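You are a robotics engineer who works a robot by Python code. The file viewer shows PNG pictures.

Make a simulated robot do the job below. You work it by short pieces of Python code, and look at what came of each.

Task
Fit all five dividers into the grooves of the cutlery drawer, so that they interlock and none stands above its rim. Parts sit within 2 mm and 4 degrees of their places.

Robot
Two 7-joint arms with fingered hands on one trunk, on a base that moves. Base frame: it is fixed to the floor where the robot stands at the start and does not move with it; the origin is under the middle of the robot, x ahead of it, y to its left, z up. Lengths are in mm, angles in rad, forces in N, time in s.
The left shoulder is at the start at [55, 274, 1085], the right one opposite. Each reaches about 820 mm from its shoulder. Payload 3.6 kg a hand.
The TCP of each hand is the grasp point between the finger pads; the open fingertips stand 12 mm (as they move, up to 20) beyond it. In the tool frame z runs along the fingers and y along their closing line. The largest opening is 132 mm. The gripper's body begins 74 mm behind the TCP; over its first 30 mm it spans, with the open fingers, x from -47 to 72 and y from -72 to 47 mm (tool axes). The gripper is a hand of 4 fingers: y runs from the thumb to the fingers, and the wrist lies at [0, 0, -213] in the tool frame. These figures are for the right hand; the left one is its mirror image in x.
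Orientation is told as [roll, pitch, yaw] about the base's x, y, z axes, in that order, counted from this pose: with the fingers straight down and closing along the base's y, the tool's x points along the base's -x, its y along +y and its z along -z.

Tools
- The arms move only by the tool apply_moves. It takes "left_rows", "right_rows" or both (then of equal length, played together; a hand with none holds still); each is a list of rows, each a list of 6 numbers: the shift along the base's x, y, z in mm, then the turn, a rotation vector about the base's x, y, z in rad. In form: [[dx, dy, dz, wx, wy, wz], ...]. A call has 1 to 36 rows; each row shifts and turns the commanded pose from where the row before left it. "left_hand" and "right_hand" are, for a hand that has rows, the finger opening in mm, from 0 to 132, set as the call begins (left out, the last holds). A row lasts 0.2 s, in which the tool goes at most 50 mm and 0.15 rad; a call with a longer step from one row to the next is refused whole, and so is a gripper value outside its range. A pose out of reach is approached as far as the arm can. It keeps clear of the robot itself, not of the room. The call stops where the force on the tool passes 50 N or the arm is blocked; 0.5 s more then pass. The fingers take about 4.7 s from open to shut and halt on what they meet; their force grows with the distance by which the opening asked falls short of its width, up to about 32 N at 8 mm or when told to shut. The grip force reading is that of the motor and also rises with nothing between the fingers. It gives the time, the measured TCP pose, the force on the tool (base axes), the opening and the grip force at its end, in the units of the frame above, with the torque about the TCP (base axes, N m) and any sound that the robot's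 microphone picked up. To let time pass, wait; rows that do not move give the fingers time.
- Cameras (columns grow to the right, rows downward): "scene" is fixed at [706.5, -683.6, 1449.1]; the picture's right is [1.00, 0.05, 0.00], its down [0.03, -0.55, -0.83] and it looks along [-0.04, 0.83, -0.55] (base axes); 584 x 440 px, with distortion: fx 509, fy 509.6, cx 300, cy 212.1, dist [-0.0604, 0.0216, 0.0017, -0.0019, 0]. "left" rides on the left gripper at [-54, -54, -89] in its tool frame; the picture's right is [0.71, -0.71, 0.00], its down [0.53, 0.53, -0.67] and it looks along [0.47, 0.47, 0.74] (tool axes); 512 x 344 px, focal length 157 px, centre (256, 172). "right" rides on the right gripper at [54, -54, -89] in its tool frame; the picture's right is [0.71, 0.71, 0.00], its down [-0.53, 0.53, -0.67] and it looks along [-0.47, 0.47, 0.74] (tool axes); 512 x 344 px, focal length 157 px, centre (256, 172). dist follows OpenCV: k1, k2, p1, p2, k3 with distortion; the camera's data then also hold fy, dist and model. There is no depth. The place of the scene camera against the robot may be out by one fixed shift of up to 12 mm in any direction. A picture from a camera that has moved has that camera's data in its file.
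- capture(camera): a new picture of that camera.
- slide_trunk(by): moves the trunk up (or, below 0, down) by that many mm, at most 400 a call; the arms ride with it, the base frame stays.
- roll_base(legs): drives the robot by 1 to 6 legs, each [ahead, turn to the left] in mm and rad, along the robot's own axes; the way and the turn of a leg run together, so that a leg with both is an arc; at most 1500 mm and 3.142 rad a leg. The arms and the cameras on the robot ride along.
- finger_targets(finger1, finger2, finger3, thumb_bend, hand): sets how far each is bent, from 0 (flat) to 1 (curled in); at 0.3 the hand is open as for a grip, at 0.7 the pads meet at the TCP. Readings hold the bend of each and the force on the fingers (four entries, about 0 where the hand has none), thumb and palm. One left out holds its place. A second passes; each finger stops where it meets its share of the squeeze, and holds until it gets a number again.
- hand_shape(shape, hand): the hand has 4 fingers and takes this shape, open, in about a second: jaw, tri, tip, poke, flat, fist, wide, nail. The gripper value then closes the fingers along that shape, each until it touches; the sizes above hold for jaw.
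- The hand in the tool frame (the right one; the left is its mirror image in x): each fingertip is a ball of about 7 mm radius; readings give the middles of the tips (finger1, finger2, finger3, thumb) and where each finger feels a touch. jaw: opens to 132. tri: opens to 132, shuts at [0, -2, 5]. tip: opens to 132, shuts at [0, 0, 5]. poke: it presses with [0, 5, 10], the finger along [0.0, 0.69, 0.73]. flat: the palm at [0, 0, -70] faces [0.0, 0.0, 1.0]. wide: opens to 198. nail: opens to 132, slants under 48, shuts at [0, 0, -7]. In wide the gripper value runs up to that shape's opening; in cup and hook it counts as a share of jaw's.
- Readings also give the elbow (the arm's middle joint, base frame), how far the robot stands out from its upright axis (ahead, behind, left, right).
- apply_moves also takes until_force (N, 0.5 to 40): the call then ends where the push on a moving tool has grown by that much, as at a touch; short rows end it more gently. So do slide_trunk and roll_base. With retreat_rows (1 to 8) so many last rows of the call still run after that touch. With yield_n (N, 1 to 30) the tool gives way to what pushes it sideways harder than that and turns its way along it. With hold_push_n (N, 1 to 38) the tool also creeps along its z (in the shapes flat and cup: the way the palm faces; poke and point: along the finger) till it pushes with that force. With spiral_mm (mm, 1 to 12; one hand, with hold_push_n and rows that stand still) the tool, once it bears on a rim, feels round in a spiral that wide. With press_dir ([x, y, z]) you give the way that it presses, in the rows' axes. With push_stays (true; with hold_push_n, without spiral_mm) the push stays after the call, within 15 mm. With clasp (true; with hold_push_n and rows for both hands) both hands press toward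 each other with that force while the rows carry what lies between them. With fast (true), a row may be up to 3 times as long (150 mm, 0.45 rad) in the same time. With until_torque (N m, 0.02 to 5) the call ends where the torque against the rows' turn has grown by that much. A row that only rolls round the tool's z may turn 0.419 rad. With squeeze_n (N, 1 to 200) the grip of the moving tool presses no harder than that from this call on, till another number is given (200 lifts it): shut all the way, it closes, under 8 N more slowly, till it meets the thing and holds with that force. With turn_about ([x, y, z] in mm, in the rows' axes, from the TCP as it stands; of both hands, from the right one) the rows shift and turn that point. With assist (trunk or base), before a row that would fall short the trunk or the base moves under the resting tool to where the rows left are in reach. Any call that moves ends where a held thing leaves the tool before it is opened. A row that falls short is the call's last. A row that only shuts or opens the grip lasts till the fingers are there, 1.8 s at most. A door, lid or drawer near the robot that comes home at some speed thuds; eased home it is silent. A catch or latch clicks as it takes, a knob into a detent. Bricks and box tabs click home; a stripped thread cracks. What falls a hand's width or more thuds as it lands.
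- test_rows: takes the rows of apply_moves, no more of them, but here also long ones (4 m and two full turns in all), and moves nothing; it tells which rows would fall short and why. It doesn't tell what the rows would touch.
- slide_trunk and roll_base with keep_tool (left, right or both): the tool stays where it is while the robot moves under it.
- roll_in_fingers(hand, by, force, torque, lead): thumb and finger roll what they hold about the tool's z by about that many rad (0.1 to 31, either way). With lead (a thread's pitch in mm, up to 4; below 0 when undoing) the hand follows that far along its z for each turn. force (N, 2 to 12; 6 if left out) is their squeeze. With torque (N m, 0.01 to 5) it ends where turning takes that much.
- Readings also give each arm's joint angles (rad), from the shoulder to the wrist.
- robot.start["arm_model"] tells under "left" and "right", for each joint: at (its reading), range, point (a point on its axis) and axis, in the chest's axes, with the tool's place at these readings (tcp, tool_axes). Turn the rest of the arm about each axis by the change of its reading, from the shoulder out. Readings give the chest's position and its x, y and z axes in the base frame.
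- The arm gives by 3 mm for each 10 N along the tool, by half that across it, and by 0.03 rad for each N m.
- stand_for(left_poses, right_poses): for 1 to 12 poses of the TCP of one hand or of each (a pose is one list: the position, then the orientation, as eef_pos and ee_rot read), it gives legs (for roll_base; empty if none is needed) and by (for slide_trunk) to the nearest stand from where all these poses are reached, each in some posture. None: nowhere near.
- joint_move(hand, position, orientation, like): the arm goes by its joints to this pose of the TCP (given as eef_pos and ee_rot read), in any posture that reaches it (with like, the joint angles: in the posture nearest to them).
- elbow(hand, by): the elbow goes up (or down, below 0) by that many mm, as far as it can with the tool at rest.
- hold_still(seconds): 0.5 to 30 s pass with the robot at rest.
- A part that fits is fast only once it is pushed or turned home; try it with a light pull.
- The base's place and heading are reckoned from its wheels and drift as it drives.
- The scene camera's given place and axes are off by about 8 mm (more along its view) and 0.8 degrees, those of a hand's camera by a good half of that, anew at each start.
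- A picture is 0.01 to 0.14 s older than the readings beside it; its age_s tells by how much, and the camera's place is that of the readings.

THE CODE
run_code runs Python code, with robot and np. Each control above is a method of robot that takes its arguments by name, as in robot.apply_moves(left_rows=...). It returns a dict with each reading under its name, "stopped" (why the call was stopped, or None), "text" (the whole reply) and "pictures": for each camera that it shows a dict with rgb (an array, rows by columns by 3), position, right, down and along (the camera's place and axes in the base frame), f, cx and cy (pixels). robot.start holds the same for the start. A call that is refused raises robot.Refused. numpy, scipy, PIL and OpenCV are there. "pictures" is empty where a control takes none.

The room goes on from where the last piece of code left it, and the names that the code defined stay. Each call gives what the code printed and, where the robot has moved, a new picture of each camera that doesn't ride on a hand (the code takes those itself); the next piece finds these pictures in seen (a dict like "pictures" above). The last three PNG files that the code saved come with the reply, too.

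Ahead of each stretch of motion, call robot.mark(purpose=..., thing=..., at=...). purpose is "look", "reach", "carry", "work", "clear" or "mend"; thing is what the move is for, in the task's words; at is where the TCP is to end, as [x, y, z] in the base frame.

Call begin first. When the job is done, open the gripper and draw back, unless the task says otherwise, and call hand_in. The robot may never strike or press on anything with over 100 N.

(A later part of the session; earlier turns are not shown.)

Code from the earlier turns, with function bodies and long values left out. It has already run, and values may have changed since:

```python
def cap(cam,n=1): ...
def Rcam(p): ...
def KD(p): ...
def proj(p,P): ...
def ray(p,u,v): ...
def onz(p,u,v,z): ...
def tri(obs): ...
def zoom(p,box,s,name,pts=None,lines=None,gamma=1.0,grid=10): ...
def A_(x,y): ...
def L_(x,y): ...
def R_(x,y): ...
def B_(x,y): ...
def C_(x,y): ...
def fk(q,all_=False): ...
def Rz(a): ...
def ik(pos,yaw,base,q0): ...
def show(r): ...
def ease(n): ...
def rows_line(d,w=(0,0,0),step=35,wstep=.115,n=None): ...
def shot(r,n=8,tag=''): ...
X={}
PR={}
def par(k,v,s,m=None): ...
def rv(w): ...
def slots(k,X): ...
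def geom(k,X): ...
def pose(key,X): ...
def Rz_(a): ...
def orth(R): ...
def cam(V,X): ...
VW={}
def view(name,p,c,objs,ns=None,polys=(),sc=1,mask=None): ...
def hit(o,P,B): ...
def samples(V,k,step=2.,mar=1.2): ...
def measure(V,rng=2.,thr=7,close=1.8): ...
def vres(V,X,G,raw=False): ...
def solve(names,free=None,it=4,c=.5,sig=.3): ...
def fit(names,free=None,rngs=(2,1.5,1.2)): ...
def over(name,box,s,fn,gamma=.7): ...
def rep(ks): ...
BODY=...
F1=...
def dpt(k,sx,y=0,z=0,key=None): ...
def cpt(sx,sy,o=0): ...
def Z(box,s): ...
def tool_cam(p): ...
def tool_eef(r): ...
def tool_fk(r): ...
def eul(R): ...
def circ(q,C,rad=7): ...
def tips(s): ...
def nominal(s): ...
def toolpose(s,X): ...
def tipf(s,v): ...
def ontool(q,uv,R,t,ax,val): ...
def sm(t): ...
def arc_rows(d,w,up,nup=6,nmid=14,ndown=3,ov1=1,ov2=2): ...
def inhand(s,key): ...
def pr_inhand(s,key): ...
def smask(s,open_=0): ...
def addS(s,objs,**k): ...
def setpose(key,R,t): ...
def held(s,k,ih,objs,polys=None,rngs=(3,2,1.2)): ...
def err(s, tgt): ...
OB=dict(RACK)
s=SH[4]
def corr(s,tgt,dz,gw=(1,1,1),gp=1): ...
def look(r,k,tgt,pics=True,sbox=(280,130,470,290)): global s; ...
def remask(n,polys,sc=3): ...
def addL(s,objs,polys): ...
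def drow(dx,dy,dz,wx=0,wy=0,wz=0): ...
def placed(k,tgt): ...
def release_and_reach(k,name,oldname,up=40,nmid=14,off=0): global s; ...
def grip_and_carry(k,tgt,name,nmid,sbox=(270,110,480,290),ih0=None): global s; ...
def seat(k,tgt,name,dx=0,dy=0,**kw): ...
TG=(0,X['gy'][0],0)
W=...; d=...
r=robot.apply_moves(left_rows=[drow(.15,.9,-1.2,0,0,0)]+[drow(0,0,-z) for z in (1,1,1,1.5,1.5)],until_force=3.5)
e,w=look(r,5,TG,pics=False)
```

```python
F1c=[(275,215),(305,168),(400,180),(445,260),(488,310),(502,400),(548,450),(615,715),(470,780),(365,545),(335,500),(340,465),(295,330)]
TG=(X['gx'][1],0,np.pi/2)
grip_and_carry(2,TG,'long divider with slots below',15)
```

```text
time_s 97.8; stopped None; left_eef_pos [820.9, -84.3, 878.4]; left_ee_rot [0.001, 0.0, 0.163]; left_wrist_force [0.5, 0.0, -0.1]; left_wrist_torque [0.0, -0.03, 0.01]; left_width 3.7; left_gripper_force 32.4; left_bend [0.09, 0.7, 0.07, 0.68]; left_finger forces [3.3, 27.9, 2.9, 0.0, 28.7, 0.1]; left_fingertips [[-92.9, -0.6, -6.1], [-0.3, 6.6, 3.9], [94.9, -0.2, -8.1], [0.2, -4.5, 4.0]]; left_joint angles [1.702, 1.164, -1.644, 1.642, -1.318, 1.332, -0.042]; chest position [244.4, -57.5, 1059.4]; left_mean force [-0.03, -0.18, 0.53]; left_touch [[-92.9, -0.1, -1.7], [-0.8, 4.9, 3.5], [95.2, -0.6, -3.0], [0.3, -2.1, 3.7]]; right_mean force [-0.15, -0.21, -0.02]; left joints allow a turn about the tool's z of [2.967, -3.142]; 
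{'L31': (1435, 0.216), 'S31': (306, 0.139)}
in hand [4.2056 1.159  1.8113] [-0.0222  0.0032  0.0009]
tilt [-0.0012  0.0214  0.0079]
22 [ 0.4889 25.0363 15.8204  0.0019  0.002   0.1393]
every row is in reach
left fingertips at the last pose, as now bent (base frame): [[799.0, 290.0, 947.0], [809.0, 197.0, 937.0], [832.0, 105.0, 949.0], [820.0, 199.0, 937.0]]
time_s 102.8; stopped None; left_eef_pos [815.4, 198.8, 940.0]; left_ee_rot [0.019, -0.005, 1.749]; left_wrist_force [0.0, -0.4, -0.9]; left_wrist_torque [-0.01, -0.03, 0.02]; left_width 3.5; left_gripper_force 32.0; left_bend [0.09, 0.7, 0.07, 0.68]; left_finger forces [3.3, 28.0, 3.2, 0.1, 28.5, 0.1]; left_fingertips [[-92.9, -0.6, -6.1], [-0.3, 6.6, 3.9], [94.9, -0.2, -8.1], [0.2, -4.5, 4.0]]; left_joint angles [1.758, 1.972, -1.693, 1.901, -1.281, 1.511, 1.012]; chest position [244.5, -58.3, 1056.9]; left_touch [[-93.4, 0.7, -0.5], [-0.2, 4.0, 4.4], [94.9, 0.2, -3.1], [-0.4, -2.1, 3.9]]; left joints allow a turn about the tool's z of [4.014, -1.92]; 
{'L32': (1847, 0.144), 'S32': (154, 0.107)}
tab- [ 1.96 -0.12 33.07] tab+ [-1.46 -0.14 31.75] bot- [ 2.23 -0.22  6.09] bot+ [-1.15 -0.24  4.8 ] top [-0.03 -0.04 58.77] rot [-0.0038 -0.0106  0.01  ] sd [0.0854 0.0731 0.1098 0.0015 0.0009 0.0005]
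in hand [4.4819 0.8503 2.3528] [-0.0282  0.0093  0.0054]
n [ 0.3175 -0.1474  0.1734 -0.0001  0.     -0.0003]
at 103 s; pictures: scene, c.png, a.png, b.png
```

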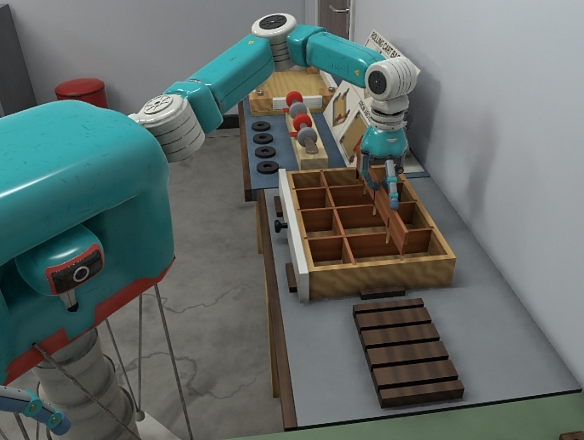

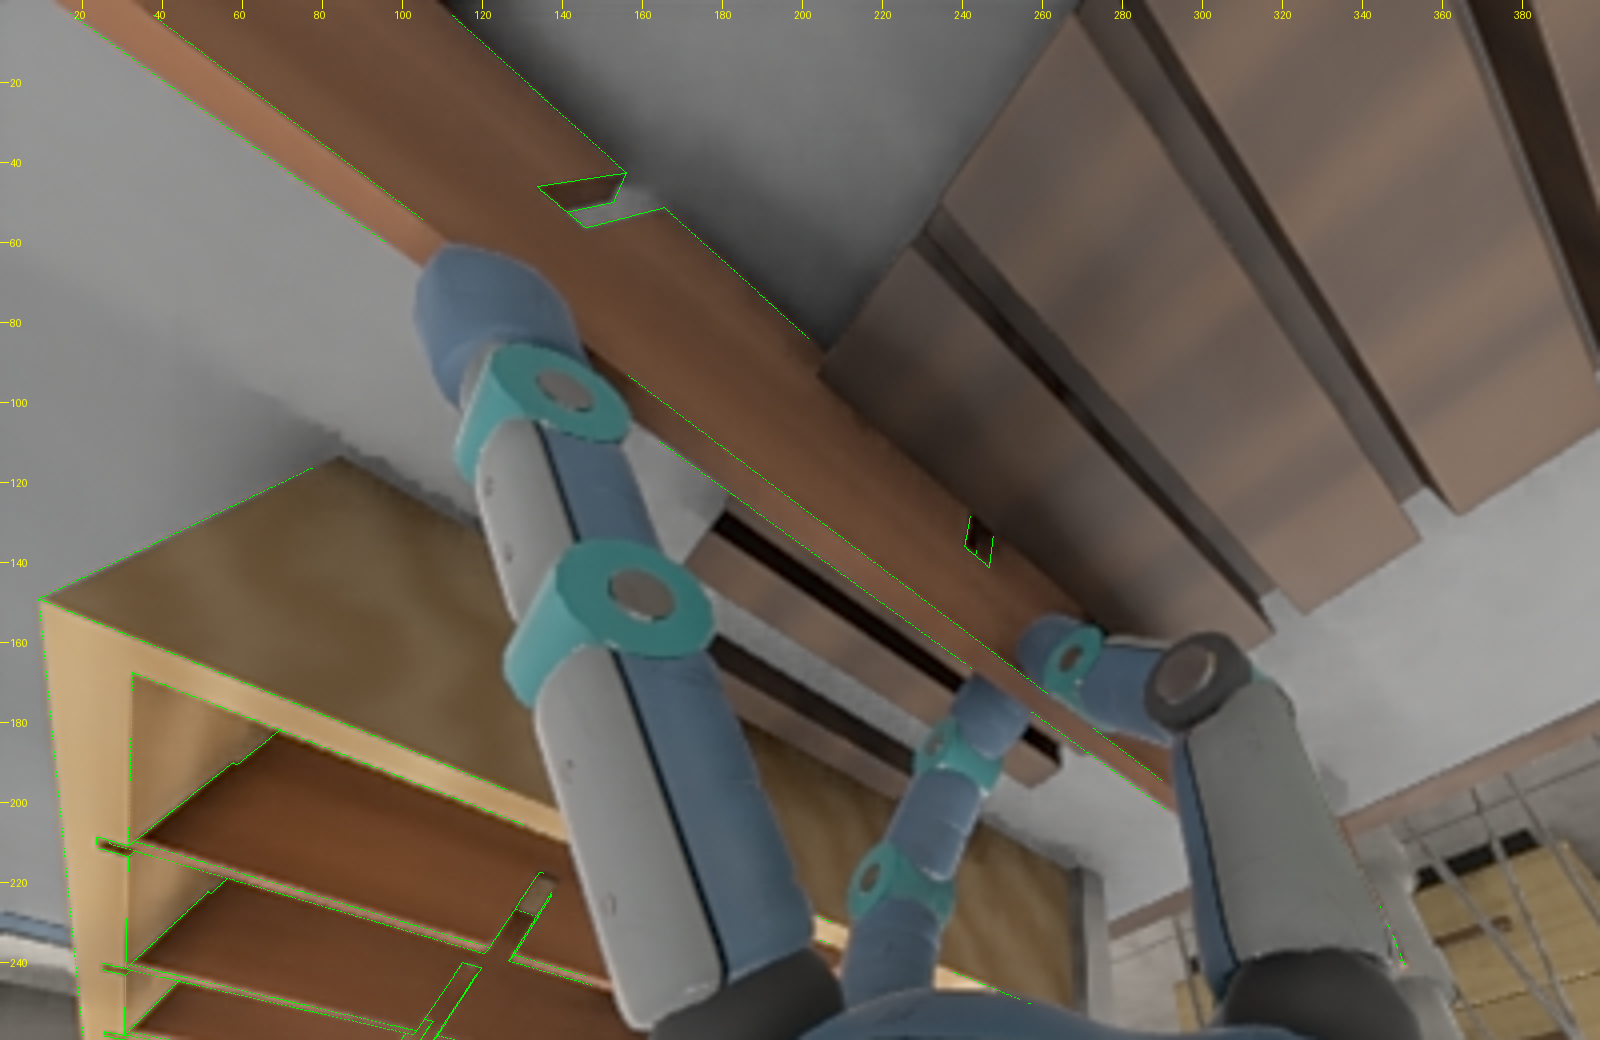

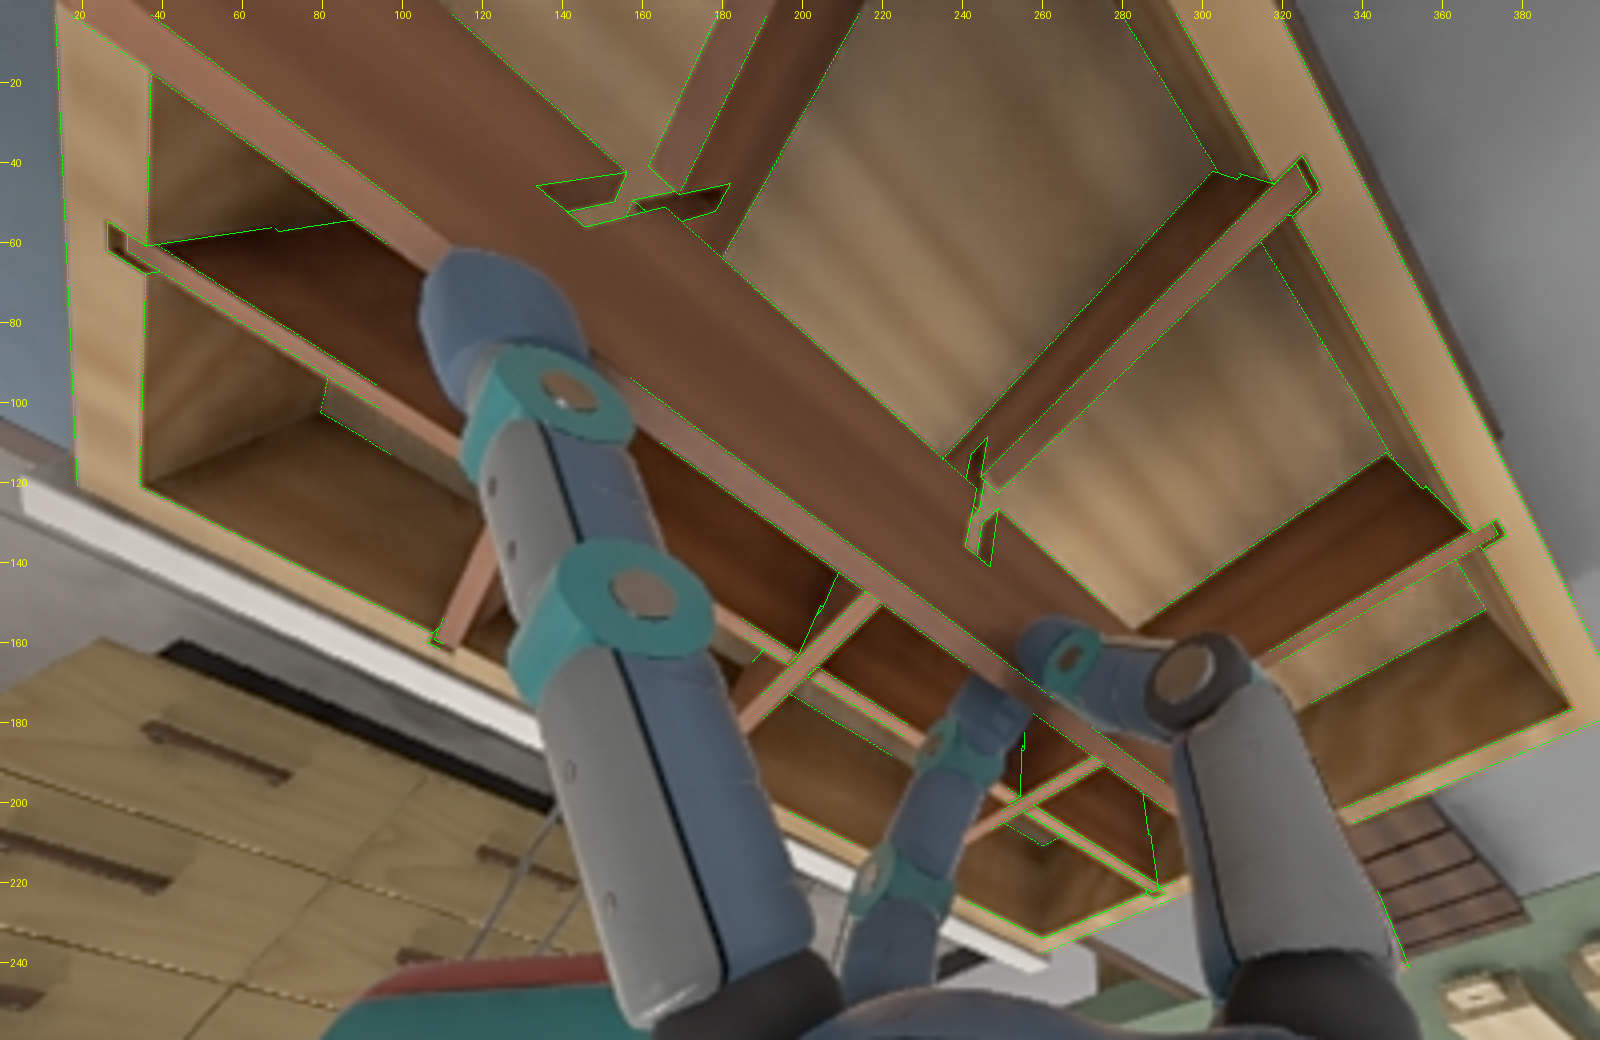

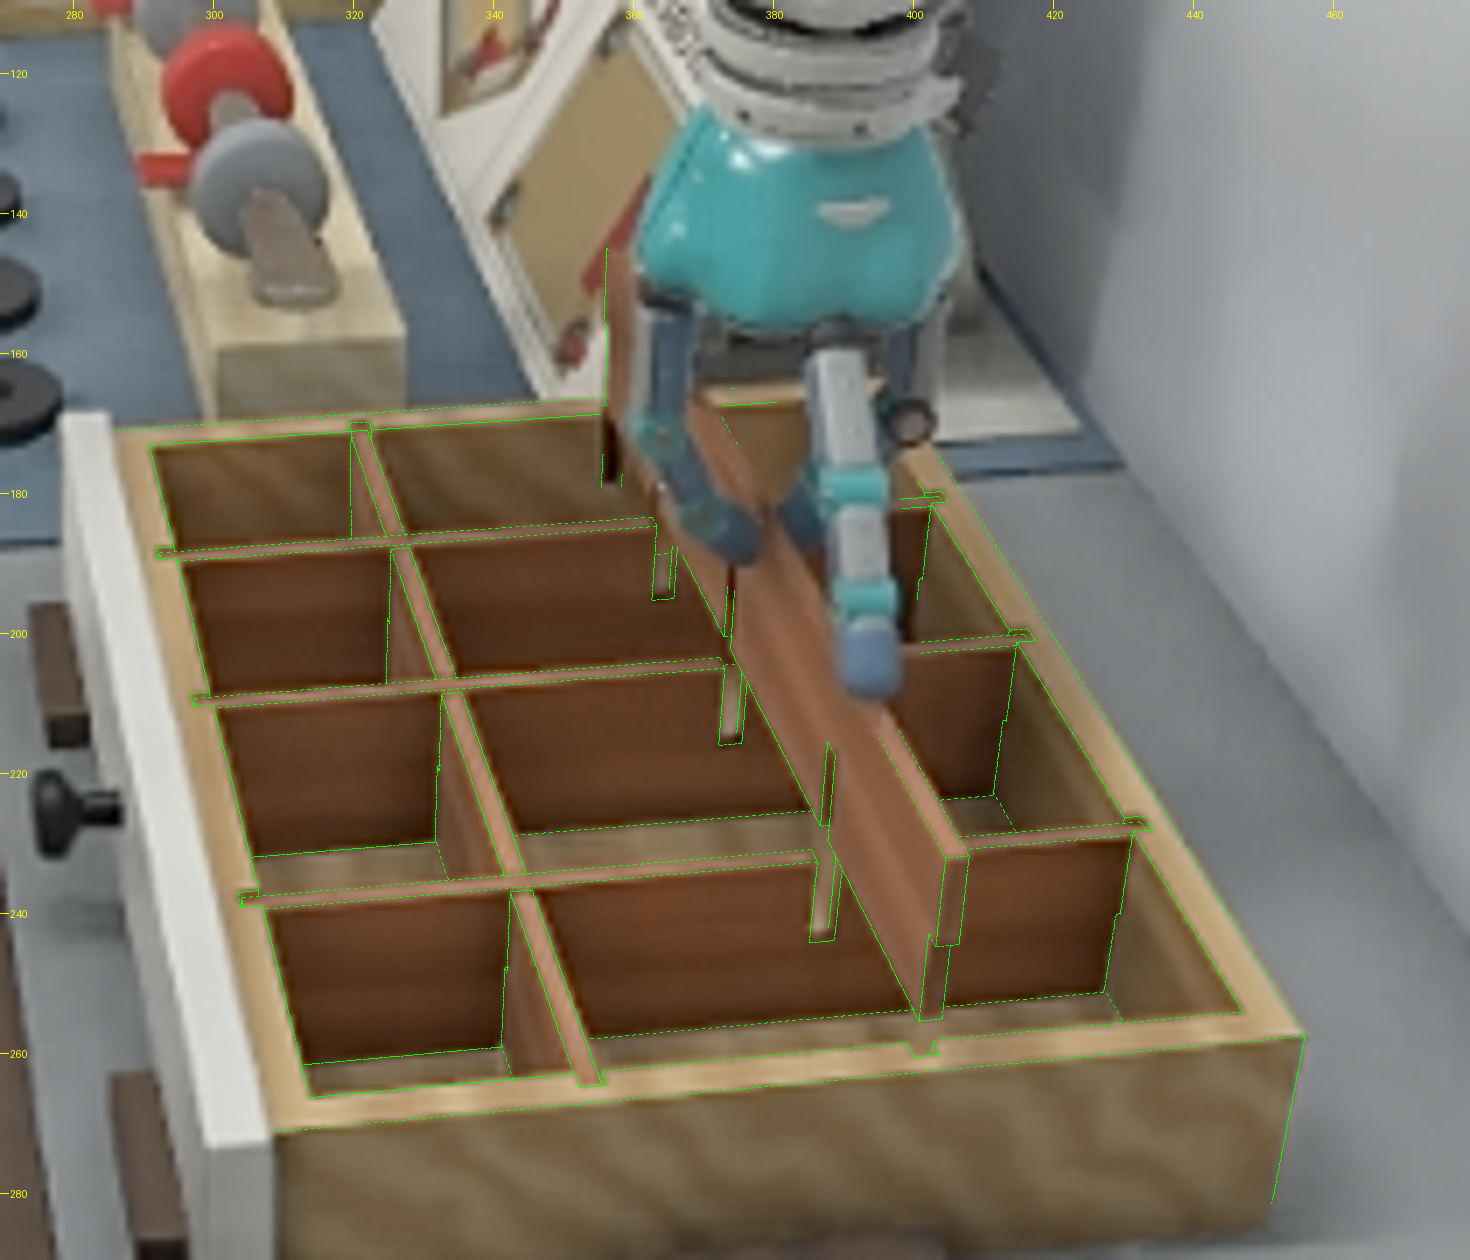

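```python
VW['S32']['skip']=[];VW['S31']['skip']=[]
for k in (1,3,5,4):
    m,sg=PR['p%d'%k];m[2]=-2;sg[2]=.3;sg[4]=.0005
print(fit(['L32','S32','L31','S31'],['nL32','nL31','h2_32','h2_31','p1','p3','p4','p5'],rngs=(1.5,1.2,1.2)));rep(['p1','p3','p5','p4'])
def cross():
    Rd,td=pose('dp',X)
    for k,j in ((5,0),(1,1),(3,2)):
        R,t=pose('p%d'%k,X);print(k,(R@[slots(k,X)[0][0],0,0]+t-td)@Rd-[X['gx'][1],X['gy'][j],0])
cross()
d,W=corr(s,TG,-4.,gw=(.9,.9,.9))
r=robot.apply_moves(left_rows=rows_line(d,W,n=2));show(r)
e,w=look(r,2,TG,pics=False)
```

```text
{'L32': (1847, 0.105), 'S32': (1310, 0.113), 'L31': (1432, 0.199), 'S31': (1009, 0.119)}
p1 [ 0.2847 15.1394 -1.9083 -0.0026 -0.     -0.0014] +- [0.0653 0.0803 0.1046 0.0021 0.0005 0.0007]
p3 [ 0.0389 99.6837 -1.8553 -0.0048  0.      3.1413] +- [0.0978 0.1023 0.1859 0.0016 0.0005 0.0014]
p5 [ -0.0659 -85.15    -1.8932  -0.0052   0.0002  -0.0008] +- [0.0652 0.0864 0.0571 0.0026 0.0004 0.0008]
p4 [-50.0678  -0.0305  -1.8003  -0.0018   0.0003  -1.5708] +- [0.0419 0.1099 0.0693 0.0037 0.0004 0.0004]
5 [-0.0659 -0.1627 -1.901 ]
1 [ 0.2847  0.1552 -1.9076]
3 [ 0.0389 -0.1974 -1.8546]
tab- [ 1.96 -0.15 33.06] tab+ [-1.45 -0.17 31.75] bot- [ 2.21 -0.25  6.09] bot+ [-1.15 -0.27  4.79] top [-0.   -0.06 58.77] rot [-0.0038 -0.01    0.01  ] sd [0.0872 0.0872 0.1124 0.0015 0.0009 0.0005]
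corr [-0.0949  0.0563 -4.0199] [ 0.0018  0.0094 -0.009 ]
time_s 103.6; stopped None; left_eef_pos [815.7, 197.2, 935.4]; left_ee_rot [0.028, -0.005, 1.736]; left_wrist_force [-0.3, 0.5, -1.3]; left_wrist_torque [-0.03, -0.02, -0.03]; left_width 3.5; left_gripper_force 32.2; left_bend [0.1, 0.7, 0.07, 0.68]; left_finger forces [4.7, 27.5, 4.3, 0.0, 27.5, 0.0]; left_fingertips [[-91.0, 0.4, -5.1], [-0.3, 6.6, 3.9], [94.9, -0.2, -8.1], [0.2, -4.5, 4.0]]; left_joint angles [1.751, 1.967, -1.698, 1.895, -1.276, 1.504, 0.998]; chest position [244.4, -58.3, 1056.9]; left_touch [[-91.0, -0.7, -1.1], [-0.5, 4.3, 4.5], [95.1, 0.5, -4.2], [-0.3, -2.3, 4.0]]; left joints allow a turn about the tool's z of [4.014, -1.92]; 
{'L33': (1894, 0.11), 'S33': (159, 0.114)}
tab- [ 0.28 -0.58 30.13] tab+ [ 0.03 -0.59 27.5 ] bot- [ 0.28 -0.78  3.14] bot+ [ 0.03 -0.79  0.56] top [ 0.16 -0.38 55.18] rot [-0.0077  0.0001  0.0007] sd [0.0807 0.0699 0.1066 0.0014 0.0009 0.0004]
in hand [4.4684 0.8083 2.1591] [-0.0275  0.0139  0.0057]
n [-0.2114 -0.0306  0.2151  0.0002  0.0015  0.001 ]
at 104 s; pictures: scene
```

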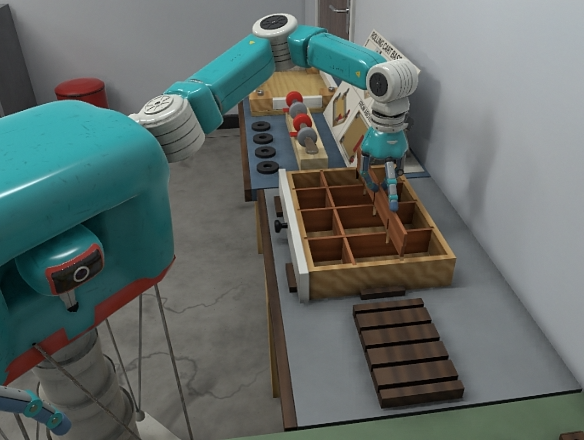

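```python
r=robot.apply_moves(left_rows=[drow(0,.45,-.4,.007,0,0)]+[drow(0,0,-z) for z in (.6,1,1,1,1.5,1.5)],until_force=3);show(r)
e,w=look(r,2,TG,pics=False)
```

```text
time_s 105.3; stopped None; left_eef_pos [815.0, 198.6, 930.7]; left_ee_rot [0.027, -0.016, 1.737]; left_wrist_force [-0.2, -0.3, -0.3]; left_wrist_torque [-0.02, 0.03, -0.02]; left_width 3.5; left_gripper_force 32.4; left_bend [0.1, 0.7, 0.07, 0.68]; left_finger forces [5.5, 27.2, 4.9, 0.1, 27.5, 0.1]; left_fingertips [[-90.0, -0.3, -5.1], [-0.3, 6.6, 3.9], [94.9, -0.2, -8.1], [-0.1, -5.1, 4.2]]; left_joint angles [1.737, 1.963, -1.705, 1.904, -1.286, 1.491, 1.004]; chest position [244.5, -58.3, 1056.9]; left_touch [[-90.1, -0.5, 0.0], [0.2, 4.0, 4.9], [94.7, -0.5, -4.3], [0.2, -2.3, 3.6]]; left joints allow a turn about the tool's z of [4.014, -1.92]; 
{'L34': (1949, 0.115), 'S34': (154, 0.138)}
tab- [-0.33  0.2  22.69] tab+ [-0.33  0.2  21.68] bot- [-0.38  0.12 -4.28] bot+ [-0.38  0.12 -5.29] top [-0.28  0.28 48.55] rot [-0.003  0.002 -0.   ] sd [0.0813 0.0711 0.1086 0.0014 0.0009 0.0004]
in hand [4.3039 0.6666 2.1082] [-0.0251  0.0188  0.0051]
n [ 0.2319  0.022   0.2652 -0.      0.0004  0.001 ]
at 105 s; pictures: scene
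```

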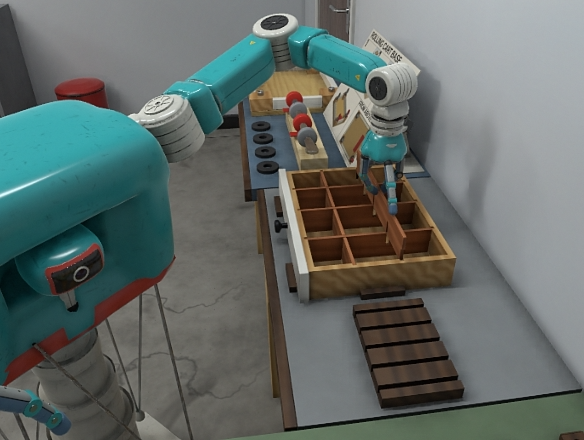

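```python
r=robot.apply_moves(left_rows=[drow(.35,-.25,-3,.003,0,0)]+[drow(0,0,-z) for z in (5,5,4,3)],until_force=4);show(r)
e,w=look(r,2,TG,pics=False)
```

```text
time_s 106.6; stopped None; left_eef_pos [814.9, 198.7, 908.7]; left_ee_rot [0.027, -0.014, 1.74]; left_wrist_force [-0.6, 1.1, -0.3]; left_wrist_torque [0.01, 0.03, 0.02]; left_width 3.5; left_gripper_force 32.0; left_bend [0.1, 0.7, 0.07, 0.68]; left_finger forces [5.3, 27.4, 5.1, 0.0, 27.4, 0.0]; left_fingertips [[-90.4, 0.2, -3.7], [-0.3, 6.6, 3.9], [94.7, 0.0, -8.7], [-0.1, -5.1, 4.2]]; left_joint angles [1.696, 1.951, -1.728, 1.913, -1.304, 1.428, 1.007]; chest position [244.5, -58.3, 1056.9]; left_touch [[-90.2, 0.1, 0.0], [-0.7, 4.5, 3.7], [95.0, 0.2, -4.4], [-0.3, -2.4, 4.2]]; left joints allow a turn about the tool's z of [4.014, -1.92]; 
{'L35': (1855, 0.115), 'S35': (104, 0.131)}
tab- [ 0.36 -0.39  3.02] tab+ [-0.32 -0.4   1.33] bot- [  0.35  -0.53 -23.96] bot+ [ -0.32  -0.53 -25.62] top [ 0.03 -0.27 28.54] rot [-0.0049  0.0003  0.002 ] sd [0.0953 0.088  0.1286 0.0015 0.0011 0.0006]
in hand [4.5309 0.9336 1.6499] [-0.0267  0.0209  0.0061]
n [ 0.154   0.1256  1.3452 -0.0004 -0.0003  0.0007]
at 107 s; pictures: scene
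```

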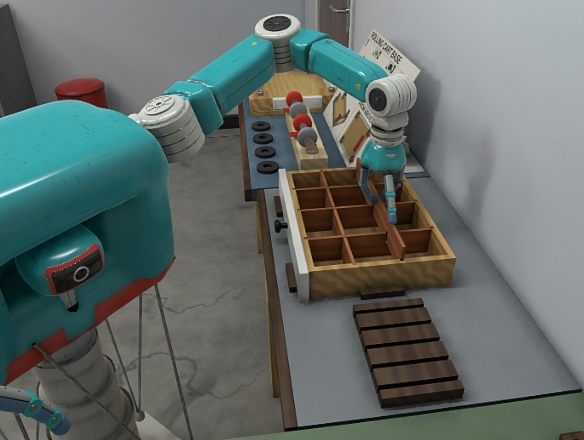

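```python
r=robot.apply_moves(left_rows=[drow(.05,.15,-.5,.003,0,-.0015)]+[drow(0,0,-z) for z in (.8,1,1,1,1.5,1.5)],until_force=3.5);show(r)
e,w=look(r,2,TG,pics=False)
if r['stopped'] is None and e[2]<-4 and abs(w[0])<.007: seat(2,TG,'long divider with slots below',dy=float(np.clip(-e[1],-.3,.3)))
```

```text
time_s 108.5; stopped None; left_eef_pos [816.2, 198.8, 902.5]; left_ee_rot [0.028, -0.021, 1.737]; left_wrist_force [0.3, 0.6, -0.3]; left_wrist_torque [-0.03, 0.02, -0.03]; left_width 3.5; left_gripper_force 32.3; left_bend [0.11, 0.7, 0.07, 0.68]; left_finger forces [5.2, 26.7, 4.7, 0.0, 26.2, 0.1]; left_fingertips [[-90.4, 0.2, -3.7], [-0.3, 6.6, 3.9], [94.7, 0.0, -8.7], [-0.1, -5.1, 4.2]]; left_joint angles [1.682, 1.948, -1.737, 1.918, -1.312, 1.407, 1.011]; chest position [244.6, -58.3, 1056.9]; left_touch [[-89.5, -0.3, -0.4], [0.5, 3.4, 4.2], [94.7, -0.9, -3.9], [-0.5, -1.2, 3.8]]; left joints allow a turn about the tool's z of [4.014, -1.92]; 
{'L36': (1801, 0.139), 'S36': (87, 0.112)}
tab- [ 0.16  0.32 -5.1 ] tab+ [-0.19  0.31 -6.89] bot- [  0.05   0.18 -32.08] bot+ [ -0.3    0.17 -33.85] top [ 0.08  0.45 20.37] rot [-0.0052  0.0039  0.001 ] sd [0.1188 0.24   0.1577 0.0017 0.0014 0.0007]
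in hand [4.3557 0.743  1.6551] [-0.0214  0.0247  0.0055]
n [-0.4025  0.3727  0.2139 -0.0007 -0.0014  0.0005]
time_s 111.4; stopped stopped in row 11 (left hand): the force on the tool changed by as much as was asked; the commanded pose now lies on the row's line, as far along as the tool got; left_eef_pos [816.0, 198.2, 879.4]; left_ee_rot [0.025, -0.022, 1.739]; left_wrist_force [-1.2, -0.4, 2.9]; left_wrist_torque [-0.02, 0.03, -0.02]; left_width 3.5; left_gripper_force 32.1; left_bend [0.11, 0.7, 0.07, 0.68]; left_finger forces [5.4, 27.6, 4.8, 0.0, 26.2, 0.0]; left_fingertips [[-90.4, 0.2, -3.7], [-0.3, 6.6, 3.9], [94.7, 0.0, -8.7], [-0.1, -5.1, 4.2]]; left_joint angles [1.634, 1.929, -1.758, 1.922, -1.333, 1.337, 1.016]; chest position [244.3, -58.5, 1056.9]; left_touch [[-90.5, -0.6, -0.2], [0.3, 3.7, 3.7], [95.5, -0.1, -3.6], [-0.5, -1.3, 4.3]]; left joints allow a turn about the tool's z of [4.014, -1.92]; stopped in row 11 (left hand) the force on the tool changed by as much as was asked; the commanded pose now lies on the row's line, as far along as the tool got; 
{'L37': (1857, 0.151), 'S37': (47, 0.084)}
tab- [  0.49  -0.71 -28.25] tab+ [  0.36  -0.71 -28.43] bot- [  0.53  -0.72 -55.22] bot+ [  0.4   -0.72 -55.39] top [ 0.39 -0.69 -1.97] rot [-0.0005 -0.0014  0.0004] sd [0.1862 0.5574 0.2452 0.0037 0.0019 0.0011]
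in hand [4.0797 0.8536 1.5761] [-0.0262  0.0232  0.0063]
n [-0.0223  0.0665  0.5641 -0.0003 -0.0001 -0.001 ]
at 111 s; pictures: scene, a.png, b.png
```

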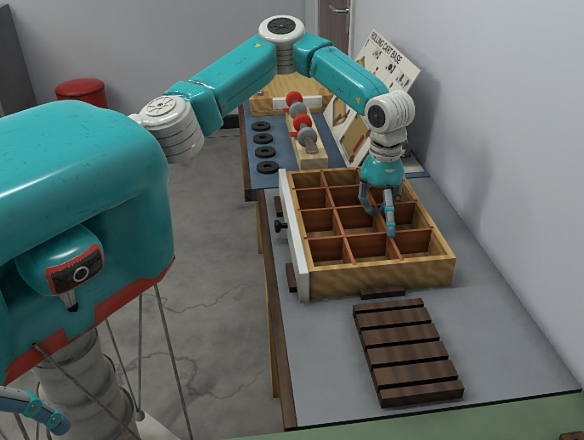

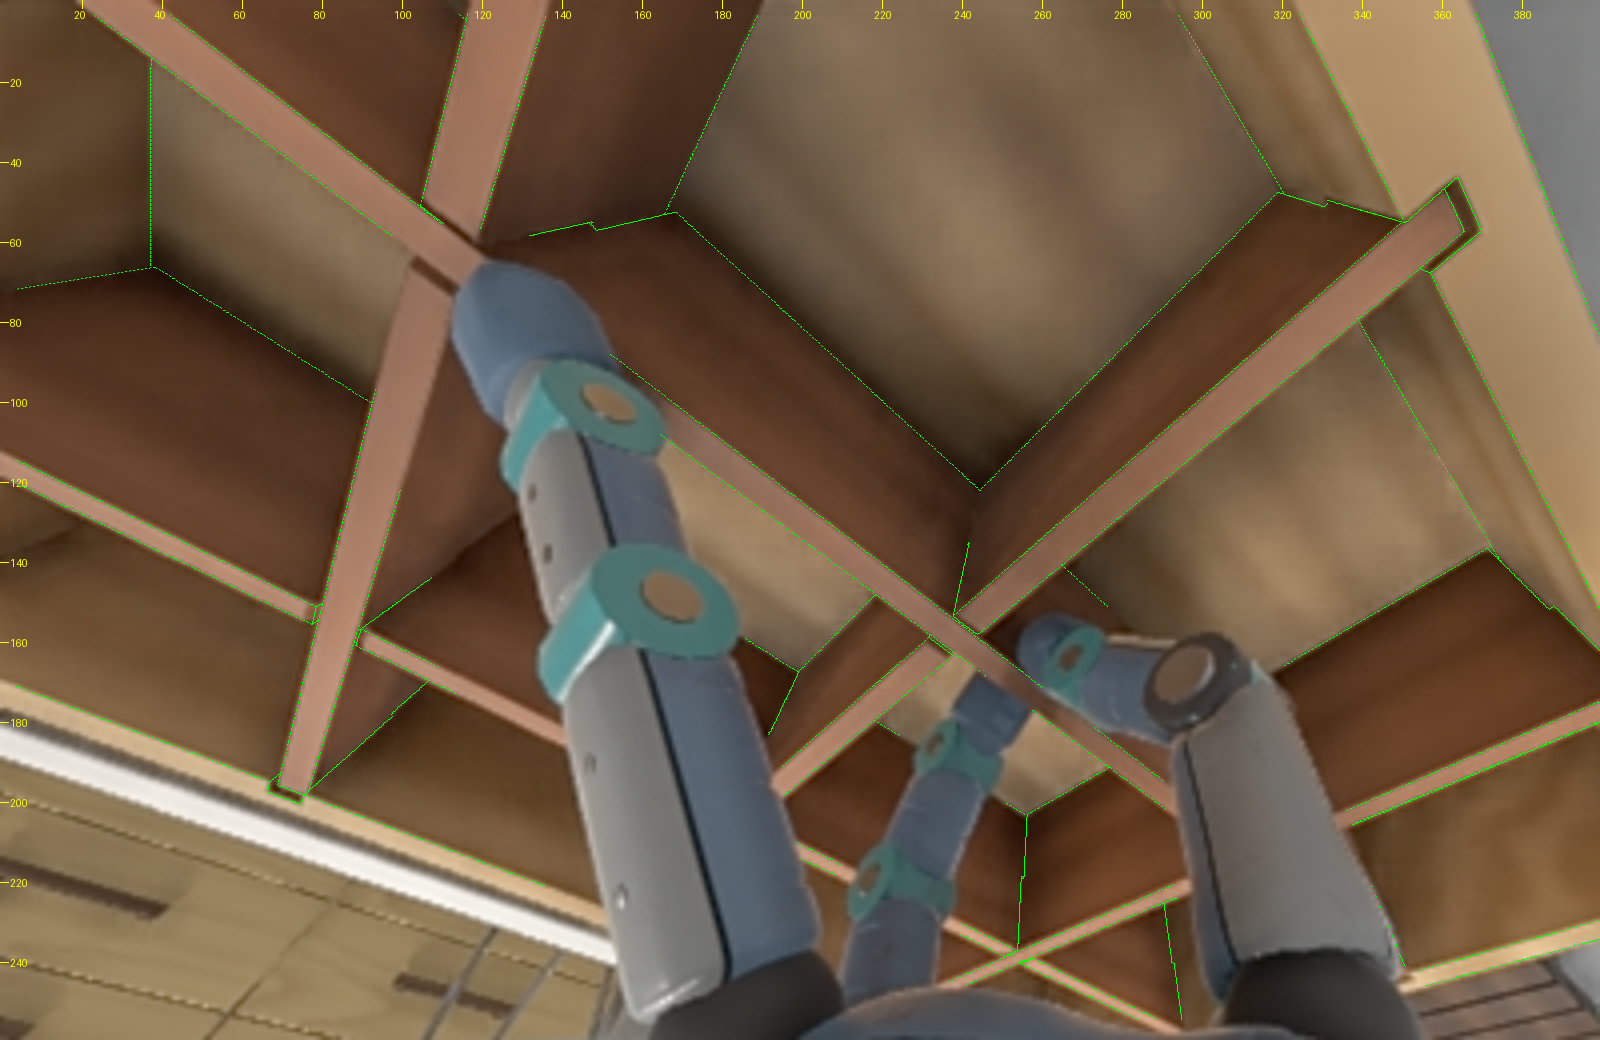

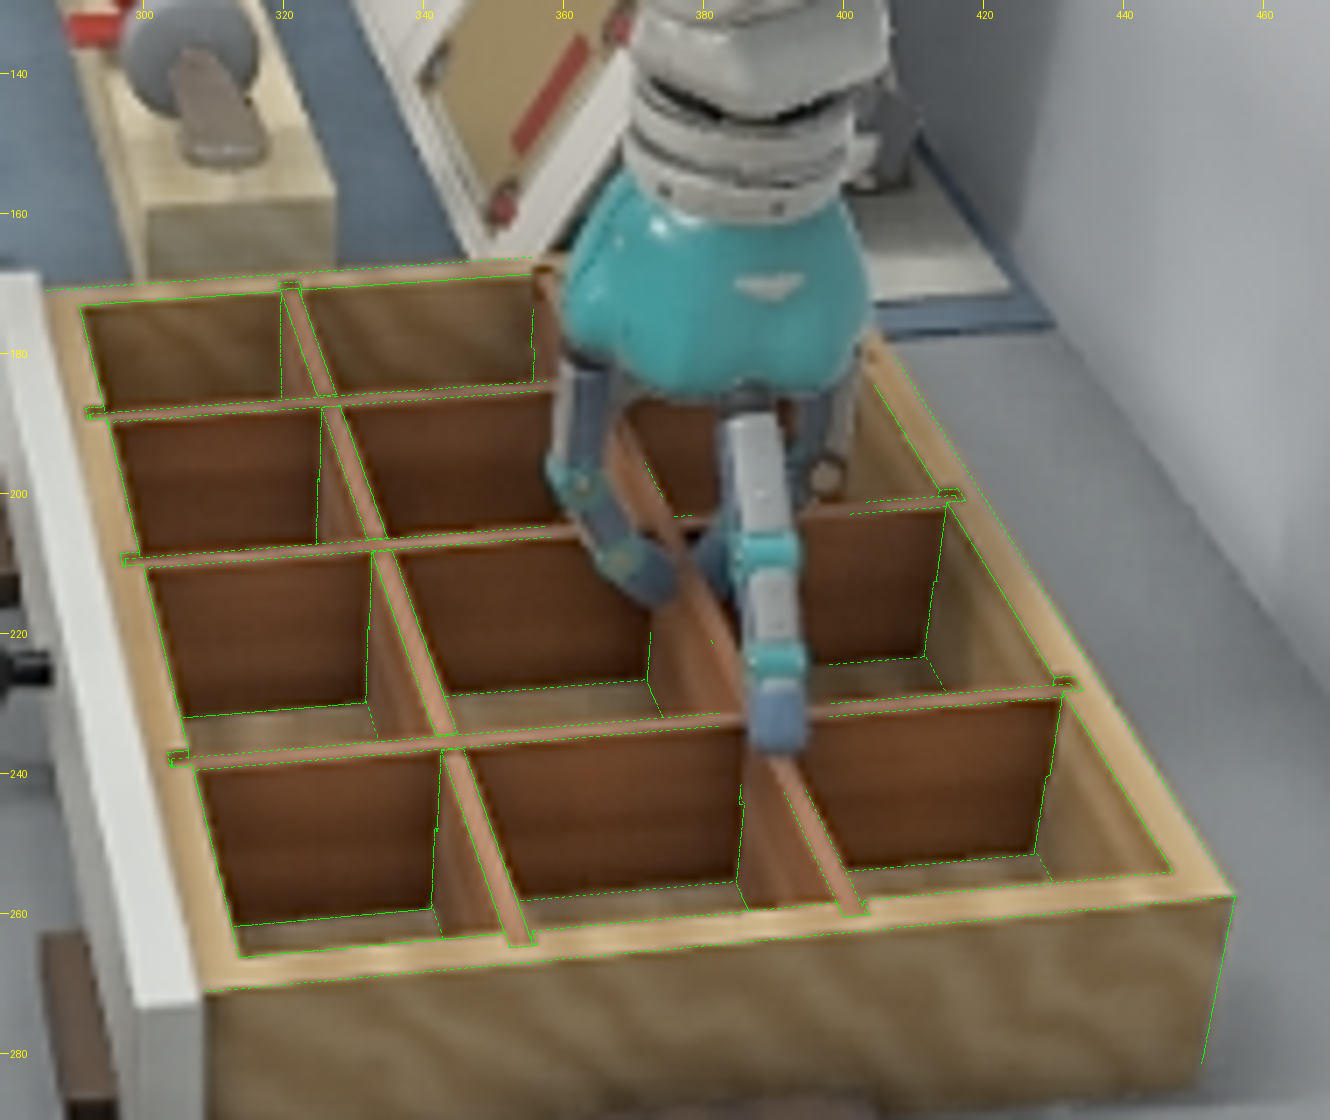

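```python
placed(2,TG)
rows=[[0,0,6,0,0,0],[0,0,12,0,0,0],[-4,0,20,0,0,0],[-14,0,28,0,0,0],[-22,0,30,0,0,0],[-25,0,28,0,0,0],[-20,0,22,0,0,0],[-10,0,12,0,0,0]]
tr=robot.test_rows(left_rows=rows)['text'];print(tr);assert tr.startswith('every row')
robot.mark(purpose='clear',thing='long divider with slots below',at=[721,198,1037])
r=robot.apply_moves(left_rows=[[0]*6],left_hand=20);show(r);assert r['left_width']>12
r=robot.apply_moves(left_rows=rows,left_hand=60);show(r)
s=shot(r,n=12,tag='end')
FO=[(590,520),(760,500),(720,760),(590,760)];TO=[(830,330),(1060,330),(1120,760),(890,760),(930,520)]
nl=addL(s,OB,[BODY,F1,F1c,FO,TO]);ns=addS(s,OB,open_=30)
for k in range(1,6): PR['p%d'%k][1][:]=[2,2,3,.03,.01,.01]
fit([nl],['n'+nl],rngs=(4,3,2,1.2));print(fit([nl,ns],['n'+nl]+['p%d'%k for k in range(1,6)]));rep(['p%d'%k for k in range(1,6)]+['gx','gy'])
zoom(s['S'],(270,150,470,310),7,'a.png',gamma=.8,grid=0);zoom(s['L'],(0,0,512,344),3,'b.png',gamma=.8,grid=0)
```

```text
every row is in reach
left fingertips at the last pose, as now bent (base frame): [[706.0, 287.0, 1044.0], [714.0, 197.0, 1034.0], [737.0, 104.0, 1045.0], [727.0, 199.0, 1034.0]]
time_s 112.9; stopped None; left_eef_pos [815.7, 197.7, 879.1]; left_ee_rot [0.027, -0.017, 1.737]; left_wrist_force [-0.3, -0.3, 2.3]; left_wrist_torque [-0.15, -0.04, 0.04]; left_width 20.5; left_gripper_force 0.0; left_bend [0.05, 0.65, 0.04, 0.64]; left_finger forces [0.1, 0.0, 1.6, 0.0, 0.0, 0.0]; left_fingertips [[-96.1, -0.1, -9.2], [0.4, 15.7, 4.6], [96.2, 0.1, -8.8], [0.3, -15.8, 4.9]]; left_joint angles [1.634, 1.93, -1.759, 1.925, -1.332, 1.332, 1.016]; chest position [244.3, -58.4, 1056.9]; left_mean force [-0.32, 0.01, 2.21]; left_touch [None, None, [95.7, -0.3, -4.0], None]; right_mean force [-0.07, 0.04, -0.03]; left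 joints allow a turn about the tool's z of [4.014, -1.92]; 
time_s 115.0; stopped None; left_eef_pos [721.0, 198.6, 1037.6]; left_ee_rot [0.025, -0.024, 1.739]; left_wrist_force [0.8, 0.1, 0.0]; left_wrist_torque [0.02, 0.02, 0.01]; left_width 60.8; left_gripper_force 0.0; left_bend [0.05, 0.52, 0.08, 0.52]; left_finger forces [0.0, 0.0, 0.1, 0.0, 0.0, 0.0]; left_fingertips [[-97.0, -0.1, -9.5], [-0.1, 37.1, 5.1], [93.1, 0.2, -6.4], [-0.2, -35.6, 4.7]]; left_joint angles [1.841, 2.126, -1.367, 2.128, -1.091, 1.85, 1.206]; chest position [244.5, -58.3, 1056.9]; left joints allow a turn about the tool's z of [4.189, -1.745]; 
{'Lend': (1542, 0.086), 'Send': (1393, 0.106)}
p1 [ 0.2267 14.5976 -1.808  -0.0035 -0.001   0.0004] +- [0.1723 0.108  0.1614 0.0025 0.002  0.001 ]
p2 [35.1952 -0.4228 -1.6114 -0.0044  0.0011  1.57  ] +- [0.1191 0.4043 0.433  0.0024 0.0038 0.001 ]
p3 [ 0.751  99.4945 -1.7856 -0.0056 -0.004   3.1424] +- [0.271  0.1506 0.5322 0.0025 0.0054 0.0017]
p4 [-50.0884   0.127   -1.7599   0.0034   0.0018  -1.5705] +- [0.069  0.2308 0.236  0.0039 0.0021 0.0006]
p5 [  0.2188 -85.2776  -1.8     -0.0086   0.0009   0.0001] +- [0.1056 0.0998 0.0862 0.0026 0.001  0.0008]
gx [-50.0837  34.8903] +- [0.1036 0.0663]
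gy [-85.0141  14.937   99.872 ] +- [0.1341 0.0764 0.1562]
at 115 s; pictures: scene, a.png, b.png
```

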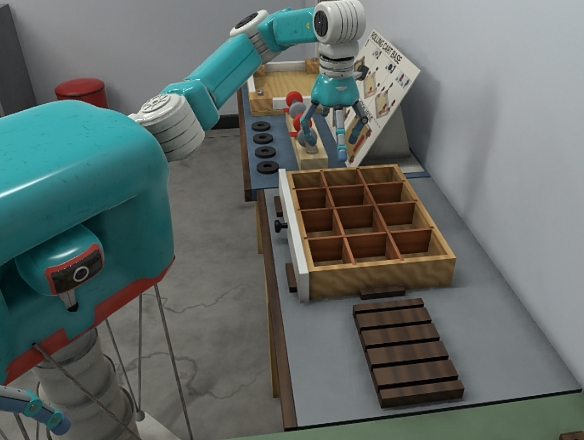

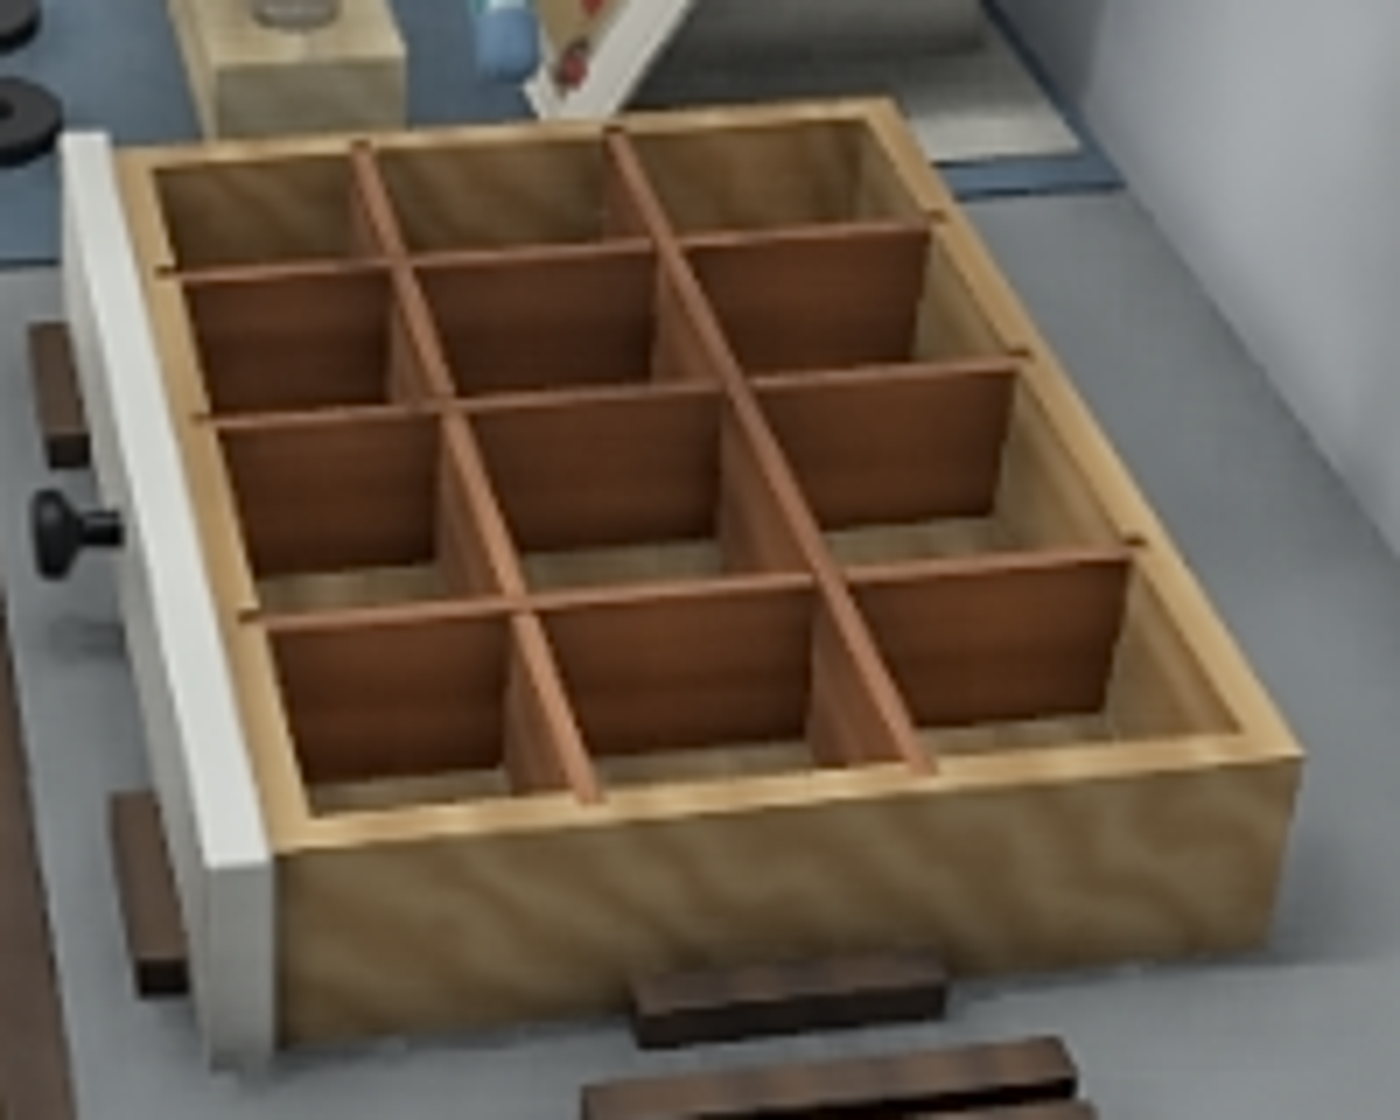

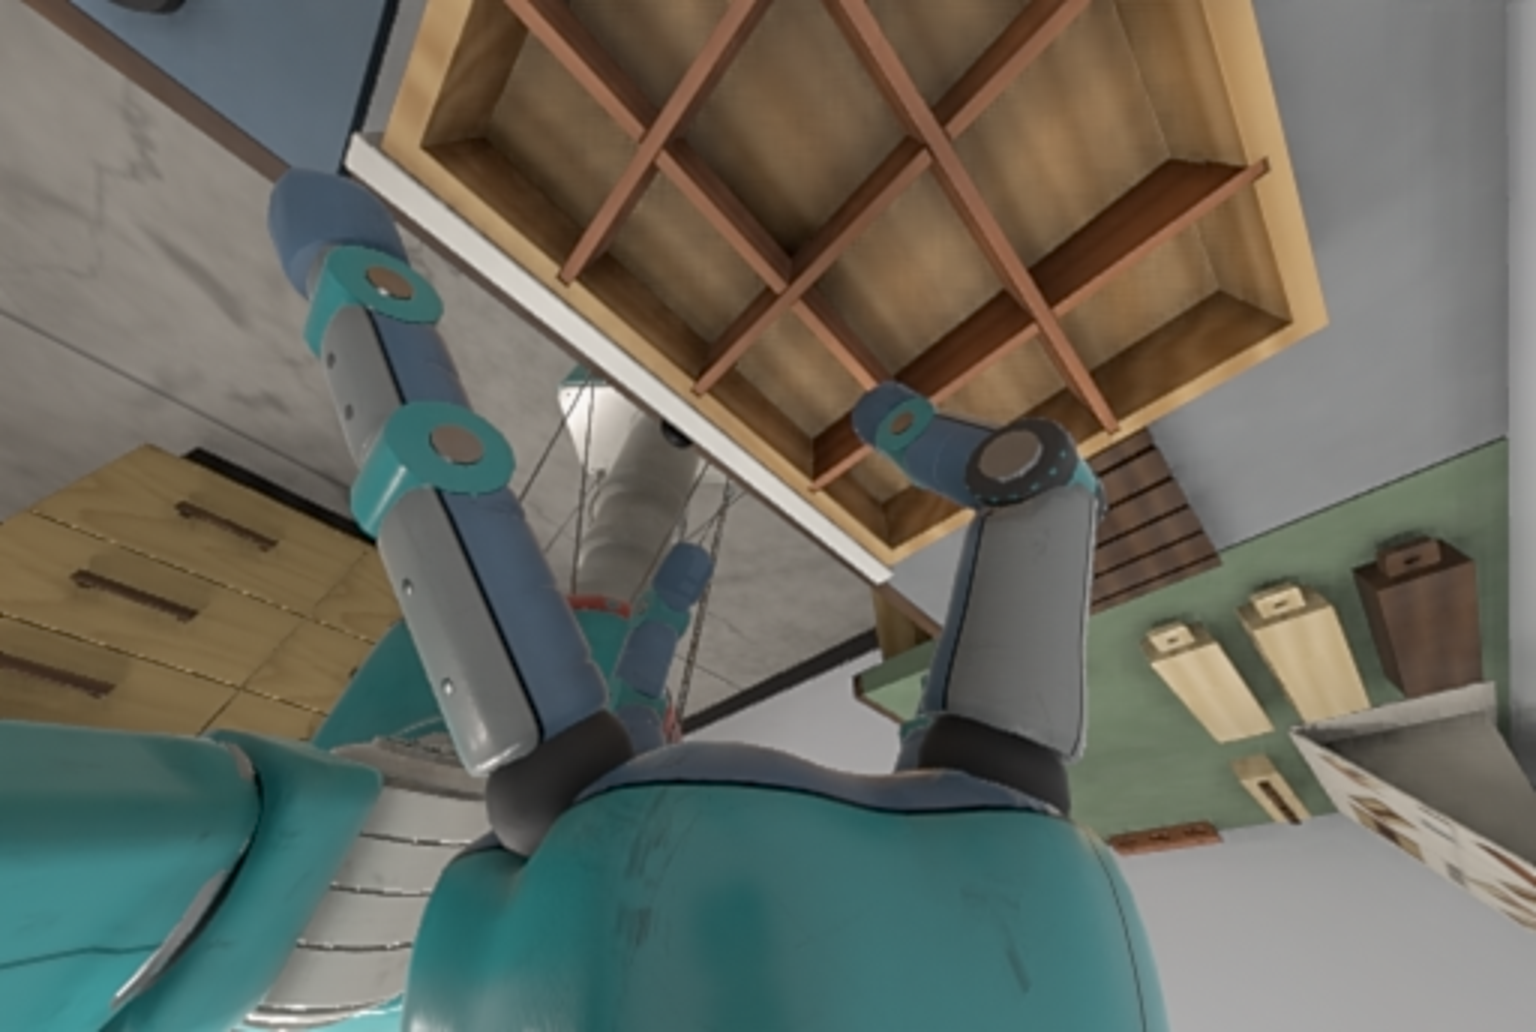

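Request:
hand_in()

```text
Handed in.
```

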